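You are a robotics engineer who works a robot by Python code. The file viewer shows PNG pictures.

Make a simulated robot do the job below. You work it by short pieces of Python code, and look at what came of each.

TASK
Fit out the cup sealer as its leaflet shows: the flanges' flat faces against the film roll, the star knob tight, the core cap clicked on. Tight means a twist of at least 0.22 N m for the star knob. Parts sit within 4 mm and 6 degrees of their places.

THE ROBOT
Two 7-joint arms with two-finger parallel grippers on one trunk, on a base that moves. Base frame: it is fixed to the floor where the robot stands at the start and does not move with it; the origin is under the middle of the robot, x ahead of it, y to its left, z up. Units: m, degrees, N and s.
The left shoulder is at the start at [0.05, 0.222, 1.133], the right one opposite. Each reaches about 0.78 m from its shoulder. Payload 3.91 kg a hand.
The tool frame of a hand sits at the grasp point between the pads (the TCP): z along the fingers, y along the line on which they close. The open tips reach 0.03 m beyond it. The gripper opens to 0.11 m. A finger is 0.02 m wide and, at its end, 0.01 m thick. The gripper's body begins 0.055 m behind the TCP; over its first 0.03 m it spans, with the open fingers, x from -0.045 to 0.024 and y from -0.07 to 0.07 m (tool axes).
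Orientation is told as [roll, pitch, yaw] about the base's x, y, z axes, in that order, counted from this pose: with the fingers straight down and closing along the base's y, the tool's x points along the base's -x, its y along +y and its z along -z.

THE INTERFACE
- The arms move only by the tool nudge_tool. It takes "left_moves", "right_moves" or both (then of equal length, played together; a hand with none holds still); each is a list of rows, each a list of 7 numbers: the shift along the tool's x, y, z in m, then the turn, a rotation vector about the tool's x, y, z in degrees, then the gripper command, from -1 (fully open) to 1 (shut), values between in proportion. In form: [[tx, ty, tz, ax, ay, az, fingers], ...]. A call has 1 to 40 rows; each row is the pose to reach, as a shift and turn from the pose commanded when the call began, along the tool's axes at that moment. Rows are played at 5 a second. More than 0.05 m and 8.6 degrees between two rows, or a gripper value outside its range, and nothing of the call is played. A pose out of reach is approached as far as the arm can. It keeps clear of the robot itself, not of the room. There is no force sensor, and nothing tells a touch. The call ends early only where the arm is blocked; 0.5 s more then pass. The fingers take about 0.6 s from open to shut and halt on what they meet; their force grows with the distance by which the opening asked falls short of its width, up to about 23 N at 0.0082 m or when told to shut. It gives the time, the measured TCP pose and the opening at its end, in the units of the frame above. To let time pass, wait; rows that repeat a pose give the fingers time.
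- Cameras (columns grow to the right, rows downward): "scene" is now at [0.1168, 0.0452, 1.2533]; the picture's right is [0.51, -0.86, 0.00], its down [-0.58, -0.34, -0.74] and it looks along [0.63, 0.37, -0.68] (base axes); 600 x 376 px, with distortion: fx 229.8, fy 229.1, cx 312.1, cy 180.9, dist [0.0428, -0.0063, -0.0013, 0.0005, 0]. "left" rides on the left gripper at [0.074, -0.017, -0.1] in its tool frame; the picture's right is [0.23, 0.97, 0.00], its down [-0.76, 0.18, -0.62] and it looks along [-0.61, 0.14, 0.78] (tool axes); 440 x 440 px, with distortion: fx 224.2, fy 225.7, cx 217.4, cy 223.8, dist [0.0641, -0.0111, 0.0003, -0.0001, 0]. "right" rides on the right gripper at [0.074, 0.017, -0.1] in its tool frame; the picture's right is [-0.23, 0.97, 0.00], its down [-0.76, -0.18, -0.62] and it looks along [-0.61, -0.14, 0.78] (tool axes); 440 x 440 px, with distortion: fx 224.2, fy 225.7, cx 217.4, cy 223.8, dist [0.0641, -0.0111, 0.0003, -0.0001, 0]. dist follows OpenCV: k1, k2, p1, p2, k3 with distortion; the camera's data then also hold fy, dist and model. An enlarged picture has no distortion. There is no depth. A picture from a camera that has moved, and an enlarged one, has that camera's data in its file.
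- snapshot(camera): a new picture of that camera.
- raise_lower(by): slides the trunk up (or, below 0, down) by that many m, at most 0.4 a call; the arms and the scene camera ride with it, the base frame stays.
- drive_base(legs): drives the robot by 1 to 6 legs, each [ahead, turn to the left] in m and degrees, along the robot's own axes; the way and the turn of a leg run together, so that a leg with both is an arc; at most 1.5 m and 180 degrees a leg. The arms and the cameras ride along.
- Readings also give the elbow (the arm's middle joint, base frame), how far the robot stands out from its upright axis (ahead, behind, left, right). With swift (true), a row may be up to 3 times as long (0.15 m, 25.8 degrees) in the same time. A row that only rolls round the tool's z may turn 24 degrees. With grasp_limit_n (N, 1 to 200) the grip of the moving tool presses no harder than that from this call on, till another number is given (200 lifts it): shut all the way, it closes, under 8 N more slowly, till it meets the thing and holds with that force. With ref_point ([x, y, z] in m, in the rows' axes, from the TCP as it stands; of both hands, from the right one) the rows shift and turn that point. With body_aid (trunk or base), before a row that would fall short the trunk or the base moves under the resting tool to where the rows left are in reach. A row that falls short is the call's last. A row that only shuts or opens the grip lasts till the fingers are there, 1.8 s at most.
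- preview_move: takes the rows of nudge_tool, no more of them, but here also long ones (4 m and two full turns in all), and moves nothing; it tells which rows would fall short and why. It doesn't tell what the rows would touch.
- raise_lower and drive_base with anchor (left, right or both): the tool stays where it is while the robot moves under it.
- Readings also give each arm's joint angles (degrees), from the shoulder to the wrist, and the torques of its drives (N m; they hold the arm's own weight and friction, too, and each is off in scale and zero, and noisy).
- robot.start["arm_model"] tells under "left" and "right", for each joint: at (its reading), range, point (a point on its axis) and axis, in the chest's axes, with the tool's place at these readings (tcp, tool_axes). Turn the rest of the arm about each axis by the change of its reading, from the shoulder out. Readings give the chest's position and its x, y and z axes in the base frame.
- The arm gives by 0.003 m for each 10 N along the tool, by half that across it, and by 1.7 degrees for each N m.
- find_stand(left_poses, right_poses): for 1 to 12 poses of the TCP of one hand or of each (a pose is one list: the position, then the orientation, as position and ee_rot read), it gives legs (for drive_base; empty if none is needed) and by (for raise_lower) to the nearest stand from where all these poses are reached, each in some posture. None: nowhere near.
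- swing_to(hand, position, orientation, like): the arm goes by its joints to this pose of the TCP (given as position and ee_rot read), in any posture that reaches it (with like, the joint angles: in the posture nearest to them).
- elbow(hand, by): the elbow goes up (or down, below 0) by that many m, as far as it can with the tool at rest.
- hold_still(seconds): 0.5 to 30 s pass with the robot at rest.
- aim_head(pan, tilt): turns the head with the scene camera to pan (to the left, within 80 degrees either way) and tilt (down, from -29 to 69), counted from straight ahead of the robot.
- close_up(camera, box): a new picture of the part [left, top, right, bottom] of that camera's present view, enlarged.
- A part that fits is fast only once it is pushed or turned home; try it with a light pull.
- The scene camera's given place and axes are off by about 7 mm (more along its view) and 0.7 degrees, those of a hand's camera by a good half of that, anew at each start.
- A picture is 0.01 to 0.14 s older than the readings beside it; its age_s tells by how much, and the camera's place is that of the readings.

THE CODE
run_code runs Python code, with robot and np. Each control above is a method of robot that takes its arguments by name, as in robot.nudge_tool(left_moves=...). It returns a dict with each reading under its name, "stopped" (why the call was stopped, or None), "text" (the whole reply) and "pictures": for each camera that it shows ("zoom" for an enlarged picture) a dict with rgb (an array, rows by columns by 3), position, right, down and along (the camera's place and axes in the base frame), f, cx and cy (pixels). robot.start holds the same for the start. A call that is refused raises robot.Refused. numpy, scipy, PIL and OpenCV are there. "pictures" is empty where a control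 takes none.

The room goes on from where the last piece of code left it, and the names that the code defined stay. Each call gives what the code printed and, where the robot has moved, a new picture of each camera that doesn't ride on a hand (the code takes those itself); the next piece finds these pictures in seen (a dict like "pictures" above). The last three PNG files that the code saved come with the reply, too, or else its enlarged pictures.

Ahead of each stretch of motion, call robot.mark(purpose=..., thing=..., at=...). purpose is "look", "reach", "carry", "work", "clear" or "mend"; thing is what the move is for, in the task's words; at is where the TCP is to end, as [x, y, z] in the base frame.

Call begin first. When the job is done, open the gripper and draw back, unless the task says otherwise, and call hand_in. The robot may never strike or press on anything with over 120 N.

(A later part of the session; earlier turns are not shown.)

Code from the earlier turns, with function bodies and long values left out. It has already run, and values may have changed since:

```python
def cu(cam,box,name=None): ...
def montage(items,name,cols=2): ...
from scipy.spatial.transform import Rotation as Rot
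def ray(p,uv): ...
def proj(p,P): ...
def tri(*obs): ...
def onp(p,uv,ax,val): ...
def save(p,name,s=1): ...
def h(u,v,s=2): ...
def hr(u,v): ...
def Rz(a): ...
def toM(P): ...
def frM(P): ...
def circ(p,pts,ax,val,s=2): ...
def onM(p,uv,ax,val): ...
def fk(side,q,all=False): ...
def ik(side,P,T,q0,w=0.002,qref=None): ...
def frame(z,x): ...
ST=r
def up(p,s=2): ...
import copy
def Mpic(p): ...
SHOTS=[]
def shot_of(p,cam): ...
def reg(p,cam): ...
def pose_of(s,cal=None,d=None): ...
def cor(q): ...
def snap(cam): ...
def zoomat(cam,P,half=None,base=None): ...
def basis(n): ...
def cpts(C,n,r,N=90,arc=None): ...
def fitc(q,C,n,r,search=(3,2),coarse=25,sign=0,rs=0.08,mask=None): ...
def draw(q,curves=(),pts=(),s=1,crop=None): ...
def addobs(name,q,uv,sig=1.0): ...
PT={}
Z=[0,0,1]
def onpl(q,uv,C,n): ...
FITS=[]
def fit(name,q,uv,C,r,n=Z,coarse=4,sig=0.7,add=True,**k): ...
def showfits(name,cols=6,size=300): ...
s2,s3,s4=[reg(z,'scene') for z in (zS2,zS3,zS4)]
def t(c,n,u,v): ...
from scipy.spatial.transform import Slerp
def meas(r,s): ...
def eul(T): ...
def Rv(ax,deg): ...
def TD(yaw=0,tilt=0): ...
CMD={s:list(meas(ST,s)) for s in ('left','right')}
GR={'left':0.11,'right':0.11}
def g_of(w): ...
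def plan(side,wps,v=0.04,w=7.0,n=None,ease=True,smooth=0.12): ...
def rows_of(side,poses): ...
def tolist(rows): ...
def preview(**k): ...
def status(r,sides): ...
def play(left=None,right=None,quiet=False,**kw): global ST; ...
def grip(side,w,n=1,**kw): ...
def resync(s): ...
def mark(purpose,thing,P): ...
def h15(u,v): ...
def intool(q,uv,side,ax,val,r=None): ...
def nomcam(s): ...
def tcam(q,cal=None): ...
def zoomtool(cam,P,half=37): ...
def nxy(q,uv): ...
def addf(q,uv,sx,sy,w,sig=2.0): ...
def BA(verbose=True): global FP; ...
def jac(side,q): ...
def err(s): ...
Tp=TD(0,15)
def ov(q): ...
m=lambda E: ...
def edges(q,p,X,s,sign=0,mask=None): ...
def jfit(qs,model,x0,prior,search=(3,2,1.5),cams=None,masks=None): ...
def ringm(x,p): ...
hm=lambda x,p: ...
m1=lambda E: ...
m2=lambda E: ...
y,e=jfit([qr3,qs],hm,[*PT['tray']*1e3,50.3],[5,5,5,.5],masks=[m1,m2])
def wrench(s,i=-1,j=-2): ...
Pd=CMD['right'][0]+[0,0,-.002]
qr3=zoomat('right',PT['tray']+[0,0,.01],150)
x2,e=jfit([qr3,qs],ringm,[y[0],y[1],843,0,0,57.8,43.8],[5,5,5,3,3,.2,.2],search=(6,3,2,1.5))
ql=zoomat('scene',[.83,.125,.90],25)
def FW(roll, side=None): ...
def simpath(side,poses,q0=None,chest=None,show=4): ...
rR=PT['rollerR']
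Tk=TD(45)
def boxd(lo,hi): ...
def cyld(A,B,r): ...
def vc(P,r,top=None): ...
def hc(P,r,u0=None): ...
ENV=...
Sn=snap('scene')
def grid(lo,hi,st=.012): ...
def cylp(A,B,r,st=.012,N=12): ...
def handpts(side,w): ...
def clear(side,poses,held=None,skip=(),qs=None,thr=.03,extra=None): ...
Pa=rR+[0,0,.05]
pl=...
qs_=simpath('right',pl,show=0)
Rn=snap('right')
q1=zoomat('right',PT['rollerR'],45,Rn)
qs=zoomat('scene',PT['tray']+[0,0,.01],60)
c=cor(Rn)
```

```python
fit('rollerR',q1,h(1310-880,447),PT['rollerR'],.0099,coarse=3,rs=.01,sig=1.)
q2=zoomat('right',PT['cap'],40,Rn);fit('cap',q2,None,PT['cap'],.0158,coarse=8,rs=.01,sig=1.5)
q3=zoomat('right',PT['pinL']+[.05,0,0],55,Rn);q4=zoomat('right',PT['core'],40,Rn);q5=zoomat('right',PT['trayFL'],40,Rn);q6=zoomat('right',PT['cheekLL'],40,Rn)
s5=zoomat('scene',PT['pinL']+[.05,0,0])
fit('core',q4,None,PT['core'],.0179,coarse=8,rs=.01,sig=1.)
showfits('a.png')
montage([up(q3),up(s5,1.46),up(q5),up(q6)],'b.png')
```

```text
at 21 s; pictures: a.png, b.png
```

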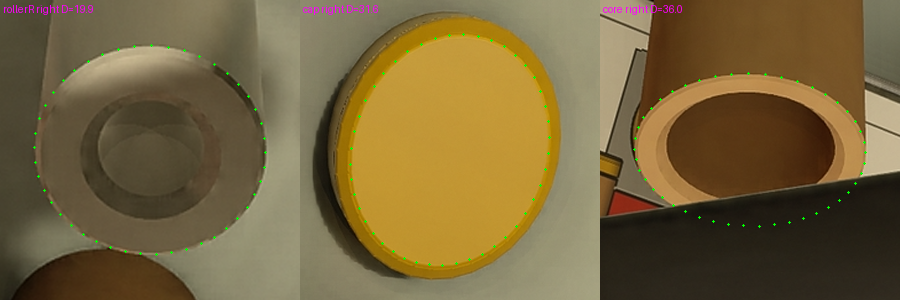

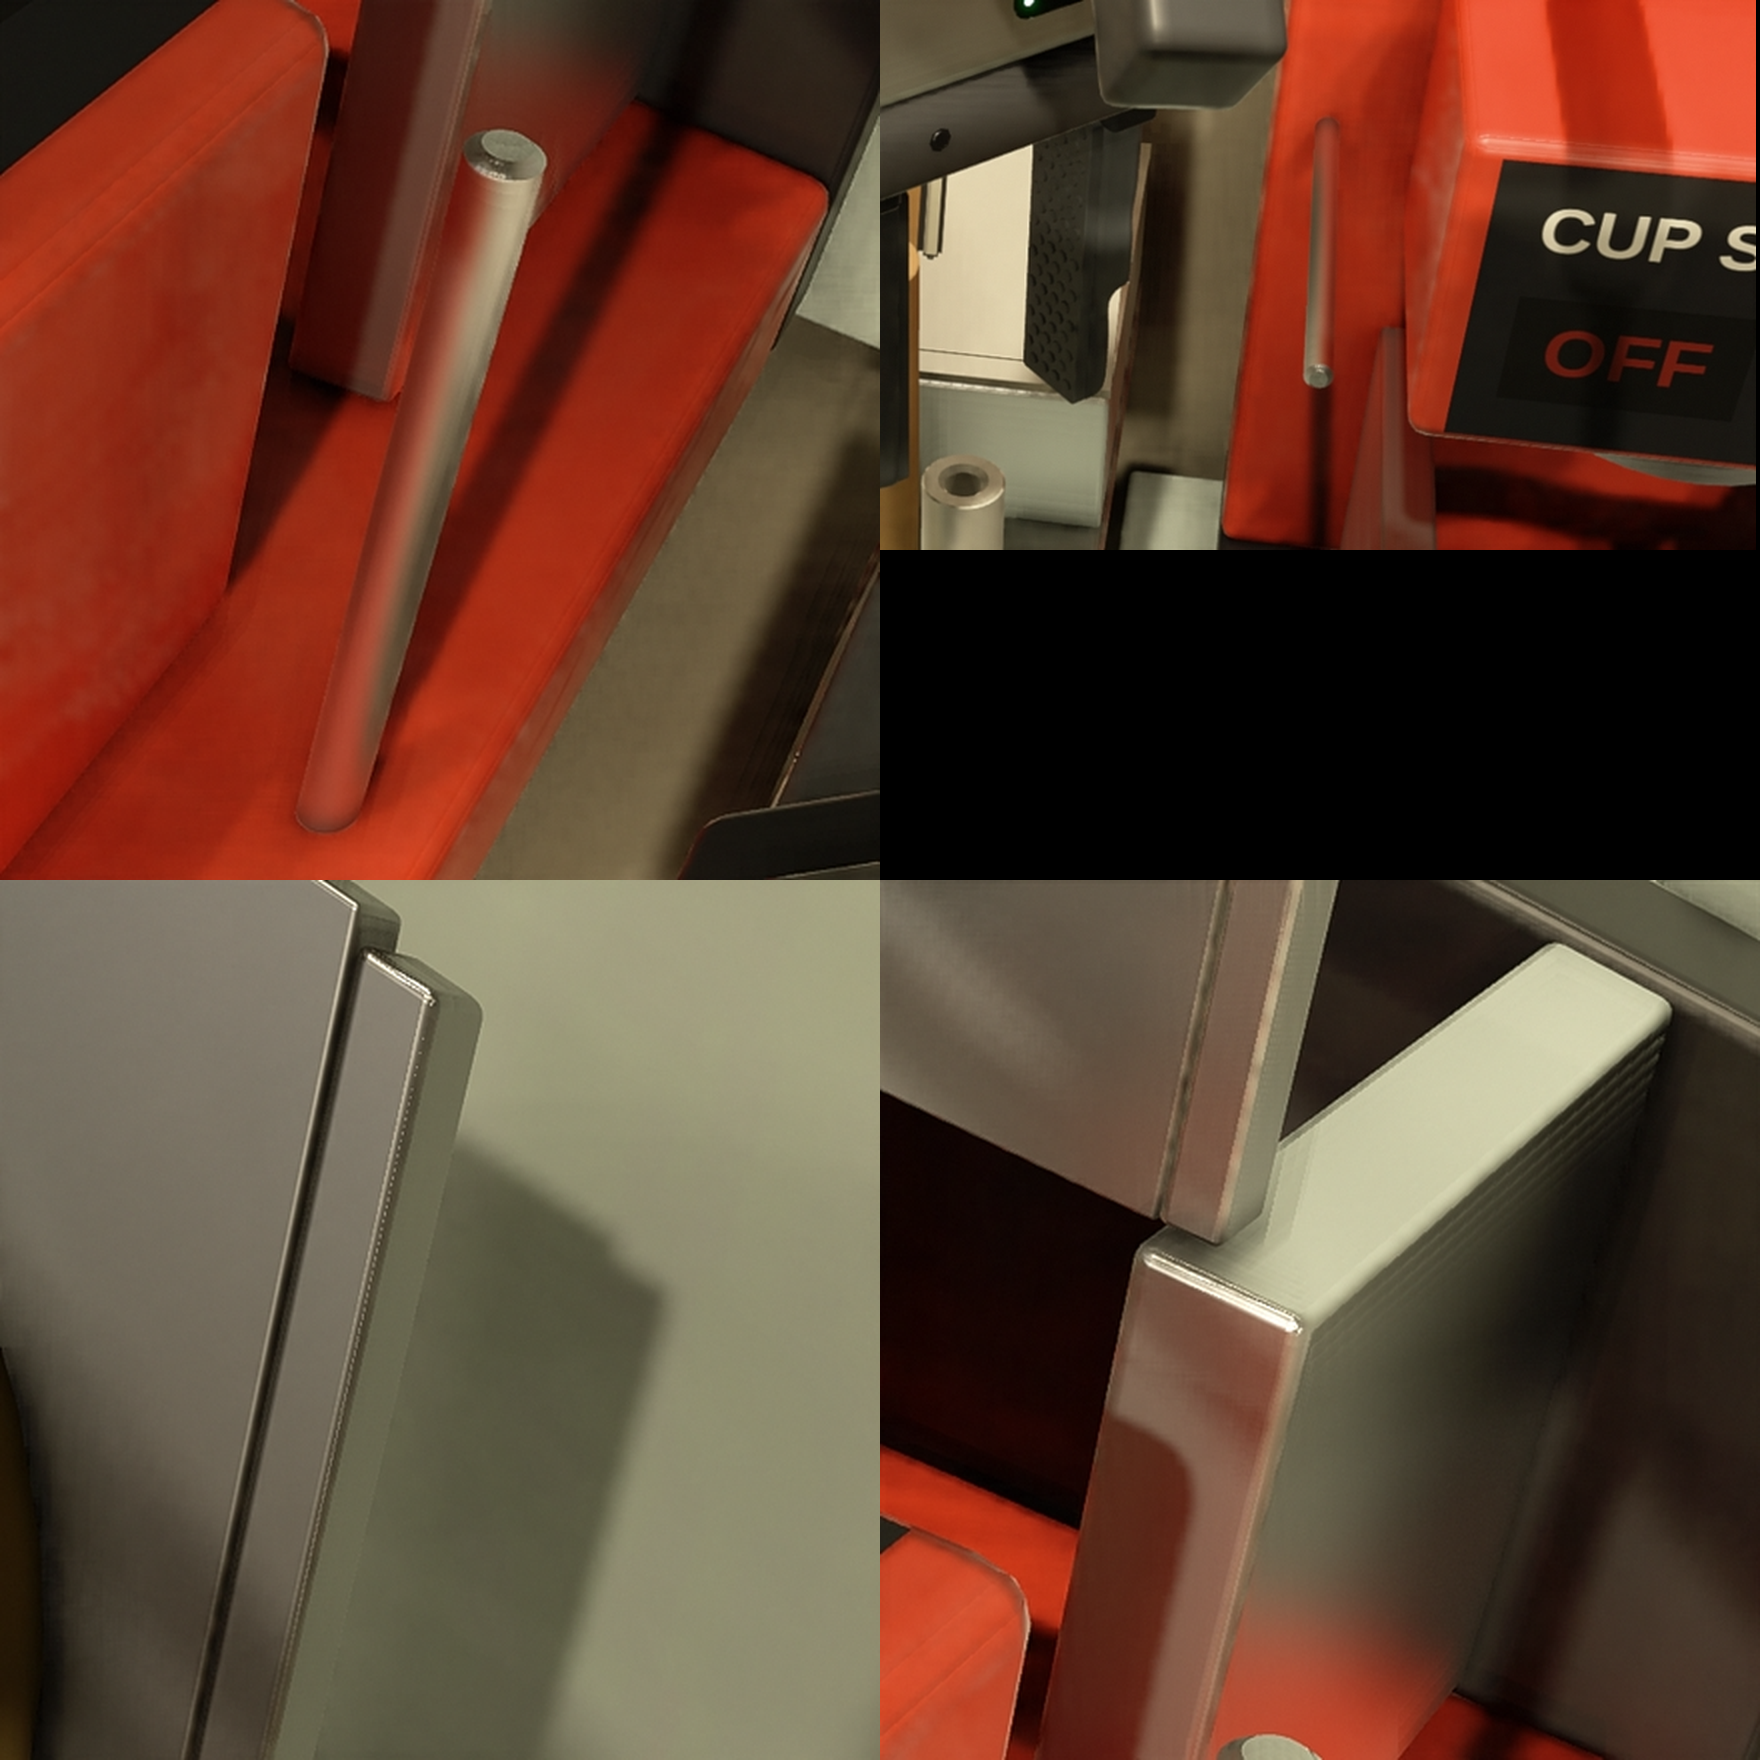

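```python
addobs('pinL',q3,h(505,146),1.);addobs('pinL',s5,h(1318-880,378,1.46),1.)
addobs('pinLb',q3,h(328,812),1.5);addobs('pinLb',s5,h(1327-880,127,1.46),1.5);addobs('pinLb',s3,h(320,27),1.5)
addobs('trayFL',q5,h(434,121),3);addobs('cheekLL',q6,h(423,448),3);addobs('rollerR',s5,h(964-880,481,1.46),1.)
BA(['pinL','pinLb','pinR','rollerR','rollerL','core','trayFL','trayFR','cheekLL','cheekRR','studL','studR'])
def shotTCP(q):
    s=SHOTS[q['shot']];P,R=nomcam(s['cam']);Rc=Rot.from_rotvec(s['d'][3:]).as_matrix()@s['R'];T=Rc@R.T
    return s['p']+s['d'][:3]-T@P,T
Pe,Te=shotTCP(q1);print(Pe,Pe-CMD['right'][0],Te.T@(PT['rollerR']-Pe))
print('roller in tool',onpl(q1,FITS[0]['uv'],PT['rollerR'],Z) if FITS else '')
```

```text
rms 0.44 0.83 shot rms 0.38 finger [0.0097 0.0009 0.0296] outliers []
scene [ 0.5  0.9 13.4] [-0.08  0.16 -0.24] sd [1.  1.5 1.1] [0.15 0.11 0.11]
left [-0.3  1.7 10.7] [-0.07 -0.08 -0.02] sd [0.3 0.6 0.8] [0.12 0.11 0.08]
right [ 3.3 -1.1  1. ] [ 0.16 -0.16  0.23] sd [0.3 0.6 0.9] [0.11 0.1  0.08]
pinL [ 0.7497 -0.0187  0.9166] [1.5 0.6 1.7]
pinLb [ 0.8853 -0.0177  0.9155] [6.5 1.1 3.9]
pinR [ 0.7541 -0.2454  0.9144] [4.2 2.3 3.2]
rollerR [0.6644 0.0652 0.9386] [0.8 0.5 1.2]
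rollerL [0.6637 0.129  0.9386] [0.9 0.5 1.3]
core [0.7618 0.1119 0.9301] [1.  0.6 1.2]
trayFL [ 0.6316 -0.0597  0.8332] [0.9 0.6 1.4]
trayFR [ 0.6331 -0.2062  0.8344] [1.1 0.9 1.8]
cheekLL [ 0.765  -0.0481  0.8381] [1.1 0.7 1.4]
cheekRR [ 0.7661 -0.2155  0.8387] [2.7 1.6 2.7]
studL [ 0.7013 -0.0717  1.066 ] [1.4 0.7 1.3]
studR [ 0.7485 -0.2086  1.0483] [4.3 2.1 2.1]
[0.6634 0.0649 0.988 ] [-0.0004 -0.0004 -0.0007] [-0.0009 -0.0005  0.0494]
roller in tool
at 21 s; pictures: none, as the robot has not moved
```

```python
Pg=CMD['right'][0]+Tk@np.array([-.0009,-.0005,.0474])
mark('reach','roller',Pg)
r=play(right=plan('right',[(Pg,Tk,.036)],v=.022))
q1=zoomtool('right',[0,0,.02],60);save(q1,'a.png',2)
if np.linalg.norm(err('right'))<.003:
    r=grip('right',0.0)
    if r['right_gripper_width']>.016:
        mark('carry','roller',Pg+[0,0,.075])
        r=play(right=plan('right',[(Pg+[0,0,.075],Tk)],v=.025));print(wrench('right').round(1))
s5=zoomat('scene',[.664,.07,.87],60);q2=zoomtool('right',[0,0,.07],70);montage([up(s5,1.46),up(q2)],'b.png')
```

```text
right at [0.6639 0.0639 0.9389] err mm [-0.9 -1.7 -2.4] deg [-0.1  0.1 -0. ] w 0.0367 
  q [98.1, -6.4, -105.4, 57.1, 105.8, -80.9, 16.2] tau [14.77, 0.99, 5.23, -0.55, -0.01, 0.07, -0.05] elbow [ 0.51 -0.18  1.17]
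t 21.8 stopped None chest z 1.1336
at 22 s; pictures: scene, a.png, b.png
```

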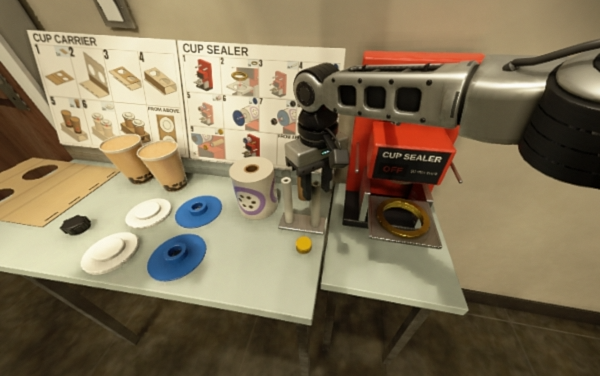

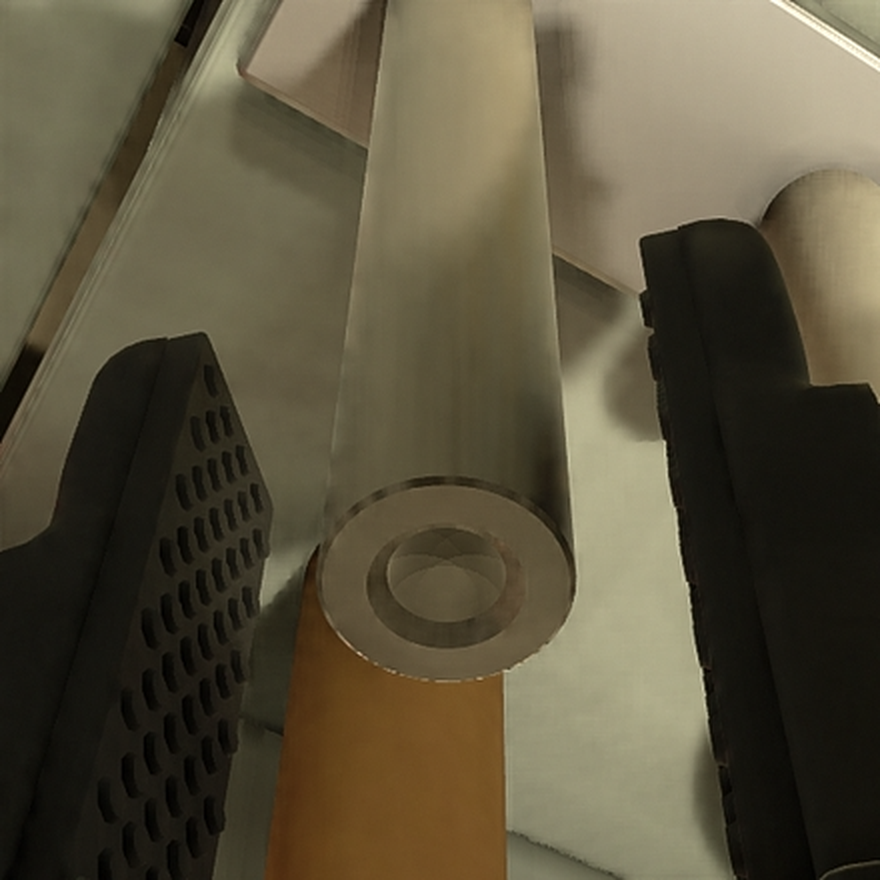

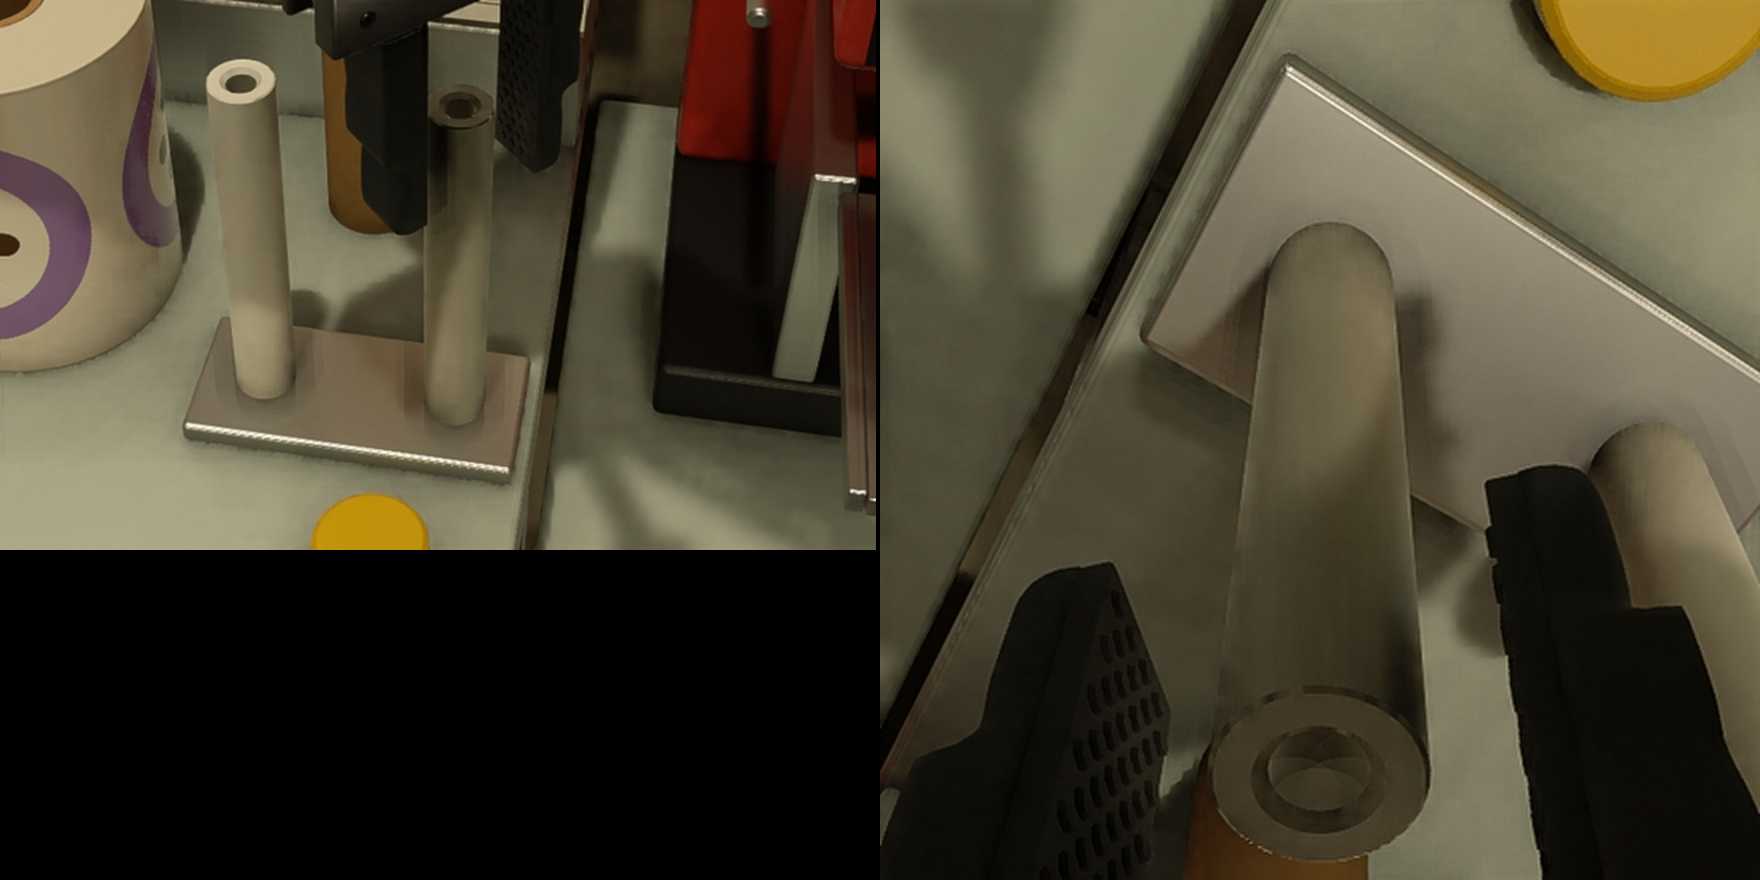

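```python
def tfit(q,model,x0,prior,**k): return jfit([q],model,x0,prior,cams=[tcam(q)],**k)
cm=lambda x,p:[cpts(x[:3]*1e-3,Z,x[3]*1e-3)]
o,d=ray(tcam(q1),h(447,580));P=o+d*(.001-o[2])/d[2];print(tfit(q1,cm,[*P*1e3,10],[5,5,5,.05]))
r=grip('right',0.0)
if r['right_gripper_width']>.016:
    mark('carry','roller',Pg+[0,0,.075])
    r=play(right=plan('right',[(Pg+[0,0,.075],Tk)],v=.025));print(wrench('right').round(1))
s5=zoomat('scene',[.664,.07,.87],60);q2=zoomtool('right',[0,0,.07],70);montage([up(s5,1.46),up(q2)],'b.png')
```

```text
(array([-1.6074, -0.0304,  2.0699,  9.9981]), np.float64(0.23704552010946606))
right at [0.6645 0.0642 0.9401] err mm [-0.3 -1.4 -1.2] deg [-0.1  0.1 -0. ] w 0.0188 
  q [98.2, -6.4, -105.4, 57.1, 105.8, -81.0, 16.2] tau [15.34, 0.65, 5.86, -0.89, -0.03, 0.01, -0.05] elbow [ 0.51 -0.18  1.17]
t 22.4 stopped None chest z 1.1336
right at [0.6659 0.0647 1.0158] err mm [ 1.1 -0.8 -0.5] deg [-0.1  0.1 -0.1] w 0.0188 
  q [104.9, -6.7, -101.1, 54.6, 109.4, -88.4, 14.7] tau [14.98, 0.77, 5.51, -1.58, 0.06, -0.01, -0.07] elbow [ 0.5  -0.18  1.21]
t 23.8 stopped None chest z 1.1363
[-5.2 -2.9  0.   0.5 -1.1 -0. ]
at 24 s; pictures: scene, b.png
```

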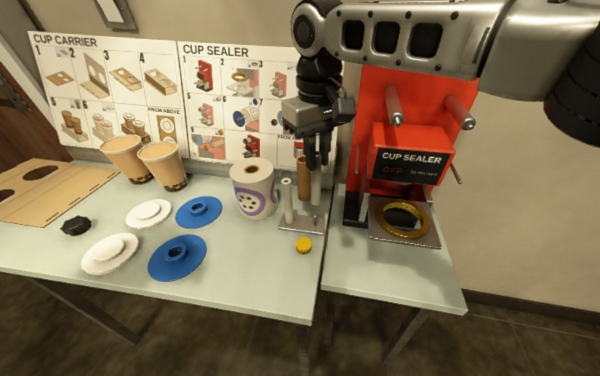

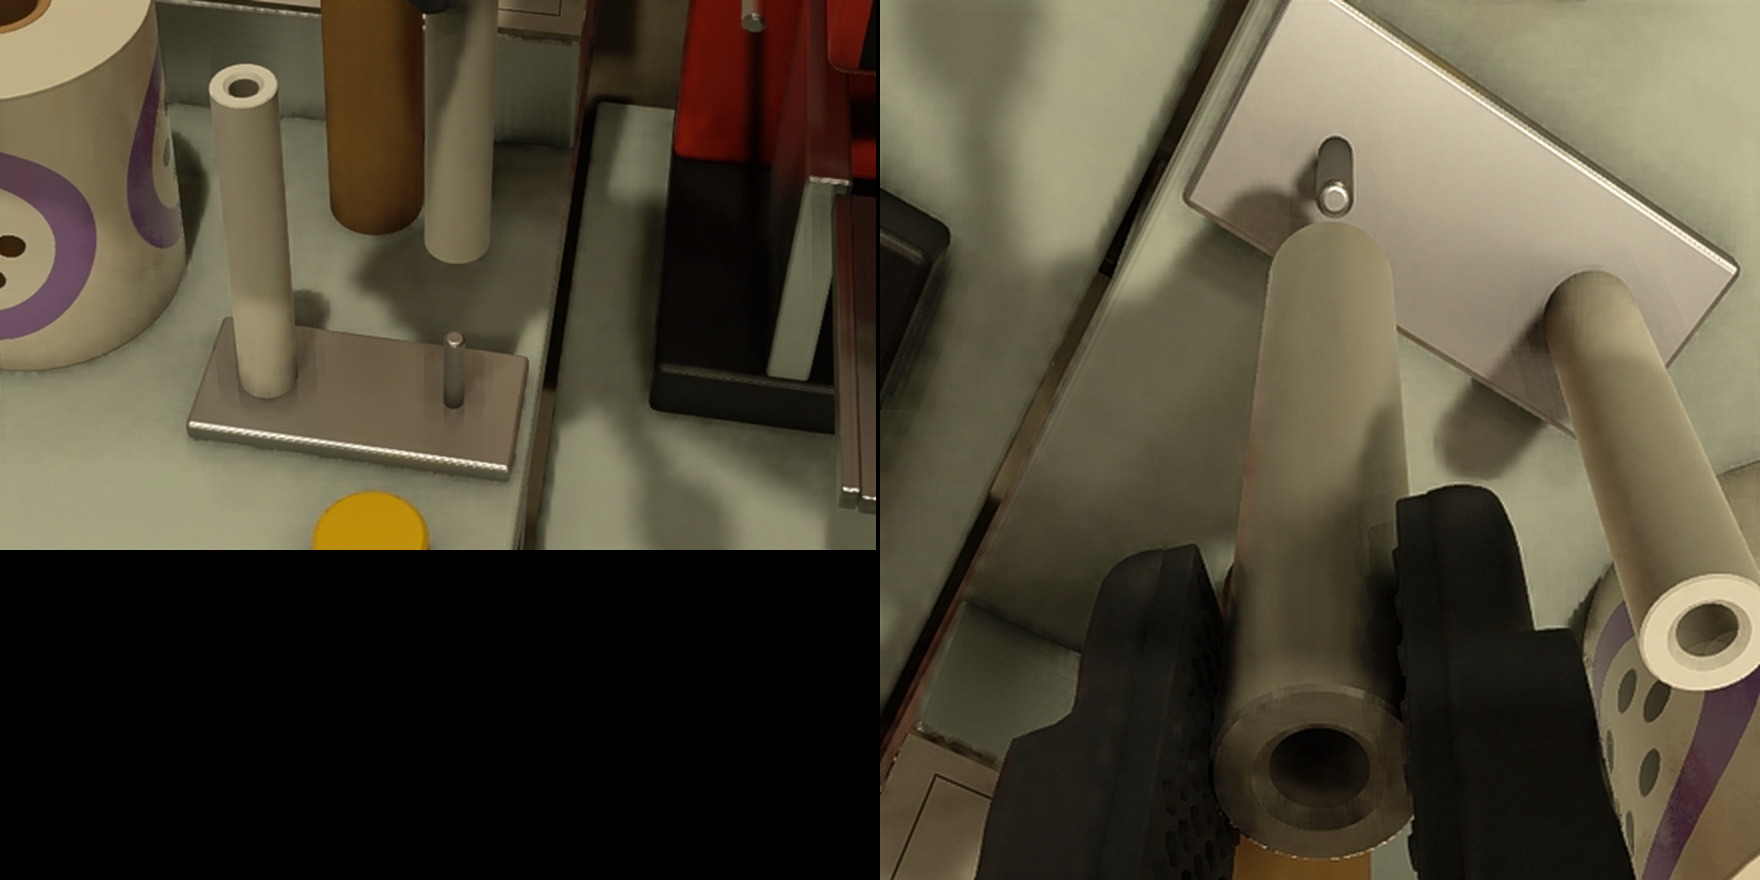

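```python
YA=0.45;RA=Rv(Z,YA);A=RA@np.array([1.,0,0])
def FA(roll): return RA@FW(roll)
def sl(T0,T1,t): return Slerp([0,1],Rot.from_matrix([T0,T1]))([t]).as_matrix()[0]
held_roller=cylp([-.0016,0,.002],[-.0016,0,.132],.01,.008)
pinR=np.array([.7515,-.2451,.9166])
for roll in (90,70):
  Ti=FA(roll);Pp=pinR-0.012*A-Ti@np.array([-.0016,0,.132])
  pl=plan('right',[([.625,-.02,1.0],sl(Tk,Ti,.12)),([.615,-.14,.965],sl(Tk,Ti,.42)),([.60,-.235,.925],sl(Tk,Ti,.8)),(Pp-.008*A,Ti),(Pp,Ti)],v=.035)
  print(len(pl));qs_=simpath('right',pl,show=3);clear('right',pl,held_roller,skip=('rollerR',),qs=qs_)
  ins=[(Pp+A*d,Ti,0.0) for d in np.linspace(0,.15,6)];q_=simpath('right',ins,qs_[-1],show=5)
  c0=copy.deepcopy(CMD['right']);CMD['right']=[Pp,Ti];clear('right',[(P,T,.03) for P,T,w in ins],None,skip=('rollerR',),qs=q_);CMD['right']=c0
```

```text
17
0 [0.657 0.049 1.013] [ 106.   -2. -102.   63.  108.  -86.   17.] 0.0 0.0 [ 0.5  -0.2   1.21]
3 [ 0.626 -0.041  0.993] [ 112.   16. -108.   98.   93.  -78.   29.] 0.0 0.0 [ 0.49 -0.29  1.24]
6 [ 0.616 -0.122  0.97 ] [ 115.   28. -119.  121.   66.  -75.   38.] 0.0 0.0 [ 0.47 -0.35  1.24]
9 [ 0.608 -0.183  0.947] [ 113.   36. -134.  135.   30.  -81.   47.] 0.0 0.0 [ 0.45 -0.39  1.22]
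12 [ 0.601 -0.228  0.927] [ 103.   45. -146.  136.  -10.  -90.   46.] 0.0 0.0 [ 0.43 -0.43  1.17]
15 [ 0.601 -0.247  0.917] [  89.   52. -146.  128.  -41.  -92.   41.] 0.0 0.0 [ 0.41 -0.46  1.12]
16 [ 0.608 -0.248  0.917] [  89.   52. -146.  127.  -41.  -91.   41.] 0.0 0.0 [ 0.41 -0.46  1.12]
clearance mm: [(12, 'held', 'ring', 6), (14, 'held', 'pinR', 16), (21, 'body', 'studL', 4), (21, 'held', 'tray', 6)]
0 [ 0.608 -0.248  0.917] [  89.   52. -146.  127.  -41.  -91.   41.] 0.0 0.0 [ 0.41 -0.46  1.12]
5 [ 0.758 -0.247  0.917] [  91.   40. -137.   98.  -30.  -70.   50.] 0.0 0.0 [ 0.45 -0.41  1.13]
clearance mm: [(9, 'fing', 'pinR', 5), (12, 'body', 'ring', 5), (12, 'body', 'tray', 3), (21, 'fing', 'box', 5)]
17
0 [0.657 0.049 1.013] [ 106.   -2. -102.   63.  108.  -86.   18.] 0.0 0.0 [ 0.5  -0.2   1.21]
3 [ 0.626 -0.037  0.994] [ 111.   17. -108.   98.   93.  -76.   31.] 0.0 0.0 [ 0.49 -0.3   1.24]
6 [ 0.616 -0.119  0.97 ] [ 114.   31. -117.  122.   65.  -73.   44.] 0.0 0.0 [ 0.46 -0.37  1.24]
9 [ 0.608 -0.182  0.947] [ 110.   42. -130.  135.   27.  -78.   53.] 0.0 0.0 [ 0.44 -0.42  1.2 ]
12 [ 0.601 -0.228  0.927] [ 102.   49. -144.  137.  -13.  -85.   59.] 0.0 0.0 [ 0.42 -0.45  1.16]
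15 [ 0.601 -0.247  0.917] [  89.   52. -146.  128.  -41.  -91.   61.] 0.0 0.0 [ 0.41 -0.46  1.12]
16 [ 0.608 -0.248  0.916] [  89.   52. -146.  127.  -42.  -91.   61.] 0.0 0.0 [ 0.41 -0.46  1.12]
clearance mm: [(12, 'held', 'ring', 7), (14, 'held', 'pinR', 16), (18, 'body', 'studL', 4), (21, 'held', 'tray', 7)]
0 [ 0.608 -0.248  0.916] [  89.   52. -146.  127.  -42.  -91.   61.] 0.0 0.0 [ 0.41 -0.46  1.12]
5 [ 0.758 -0.247  0.916] [  91.   40. -137.   98.  -30.  -70.   70.] 0.0 0.0 [ 0.45 -0.41  1.13]
clearance mm: [(9, 'fing', 'pinR', 4), (11, 'fing', 'box', 5), (18, 'body', 'ring', 5), (20, 'body', 'tray', 5)]
at 24 s; pictures: none, as the robot has not moved
```

```python
Ti=FA(80);Pp=pinR-0.012*A-Ti@np.array([-.0016,0,.132])
pl=plan('right',[([.615,-.01,1.01],sl(Tk,Ti,.12)),([.605,-.14,.98],sl(Tk,Ti,.42)),([.598,-.235,.932],sl(Tk,Ti,.8)),(Pp-.008*A,Ti),(Pp,Ti)],v=.035)
qs_=simpath('right',pl,show=0);clear('right',pl,held_roller,skip=('rollerR',),qs=qs_);rr=preview(right=pl)
if 'every row' in rr['text']:
    mark('carry','roller',Pp)
    r=play(right=pl)
    Rn=snap('right');q1=zoomtool('right',[0,0,.14]);s5=zoomat('scene',pinR)
    q2=zoomat('right',pinR+A*.06,50,Rn)
    montage([up(Rn),up(q1),up(s5,1.46),up(q2)],'a.png')
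```

```text
clearance mm: [(14, 'held', 'pinR', 16), (26, 'held', 'ring', 7)]
every row is in reach
right at [ 0.6064 -0.2478  0.9148] err mm [-1.2 -0.  -1.5] deg [-0.   0.  -0.1] w 0.0188 
  q [77.1, 59.5, -130.8, 126.6, -46.4, -84.4, 44.2] tau [8.8, 1.55, 4.48, 2.92, -0.79, -0.42, -0.09] elbow [ 0.38 -0.48  1.09]
t 27.6 stopped None chest z 1.137
at 28 s; pictures: scene, a.png
```

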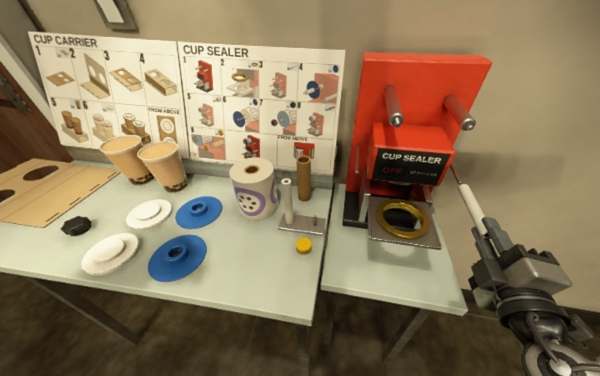

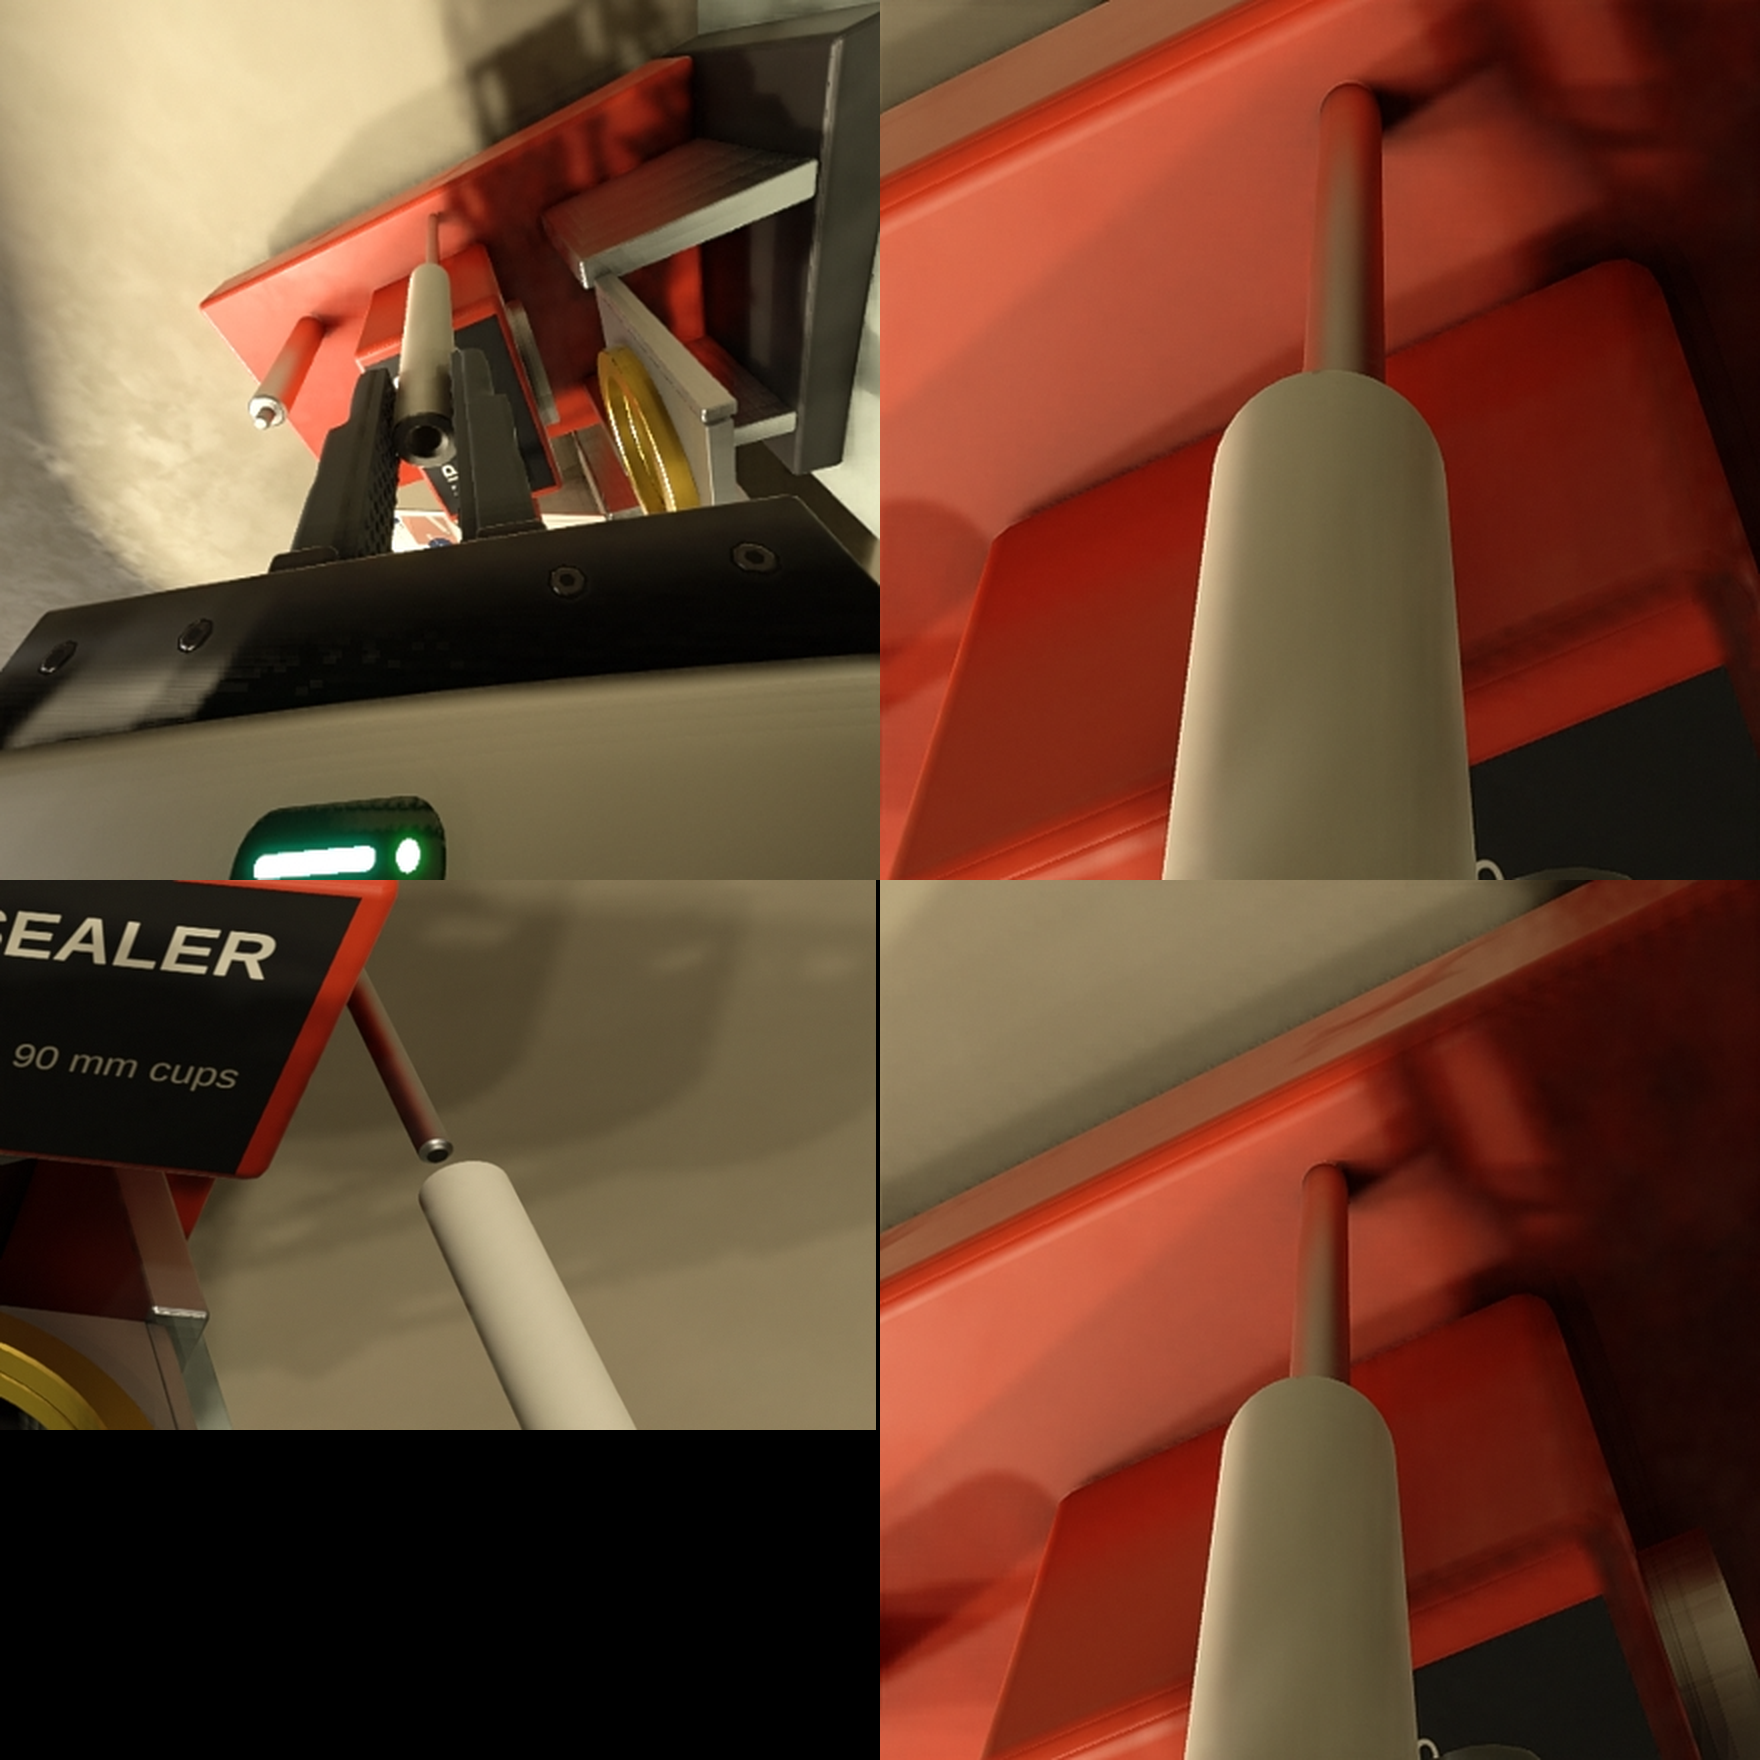

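```python
def sil(P0,P1,r,p,N=30):
    a=(P1-P0)/np.linalg.norm(P1-P0);w=p['position']-P0;w=w-a*(w@a);D=np.linalg.norm(w);e1=w/D;e2=np.cross(a,e1);c=r/D;s=np.sqrt(1-c*c)
    X=P0+np.outer(np.linspace(0,1,N),P1-P0);return [X+r*(c*e1+s*e2),X+r*(c*e1-s*e2)]
def axm(uref,u0,u1):
    # x: v,z at uref (mm), yaw,pitch (deg), radius
    def m(x,p):
        d=np.array([1,np.tan(np.radians(x[2])),np.tan(np.radians(x[3]))]);P=np.array([uref,x[0]*1e-3,x[1]*1e-3])
        return sil(P+d*(u0-uref),P+d*(u1-uref),x[4]*1e-3,p)
    return m
def axfit(qs,uref,u0,u1,x0,prior=(3,3,2,2,.3),search=(10,5,2,1.5),**k):
    m=axm(uref,u0,u1);x,e=jfit(qs,m,x0,prior,search=search,**k);return x,e,[[proj(cor(q),c) for c in m(x,cor(q))] for q in qs]
qa=zoomat('right',PT['studR']+A*.04,45,Rn);qb=zoomat('right',PT['trayFR'],40,Rn);qc=zoomat('right',PT['cheekRR'],40,Rn)
sa=zoomat('scene',PT['studR']+A*.04)
xp,e,cp=axfit([q1,s5],.7515,.765,.85,[-245.1,916.6,.45,0,4],prior=(3,3,.3,.3,.3),search=(6,3,2,1.5),masks=[lambda E:E[:,1]<180,lambda E:E[:,1]>90]);print('pin',xp,e)
xr,e,cr=axfit([q1,s5],.7515,.67,.735,[-245.1,915.5,.45,0,10],search=(8,4,2,1.5));print('roller',xr,e)
montage([draw(q1,cp[0]+cr[0],s=2),draw(s5,cp[1]+cr[1],s=1.46),up(qa),up(sa,1.46)],'a.png');montage([up(qb),up(qc)],'b.png')
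```

```text
pin [-244.1839  916.1509    0.4912    0.0577    3.9833] 0.12988608426228881
roller [-246.6182  916.1063    0.2978    0.3334   10.1131] 0.24256118297212767
at 28 s; pictures: a.png, b.png
```

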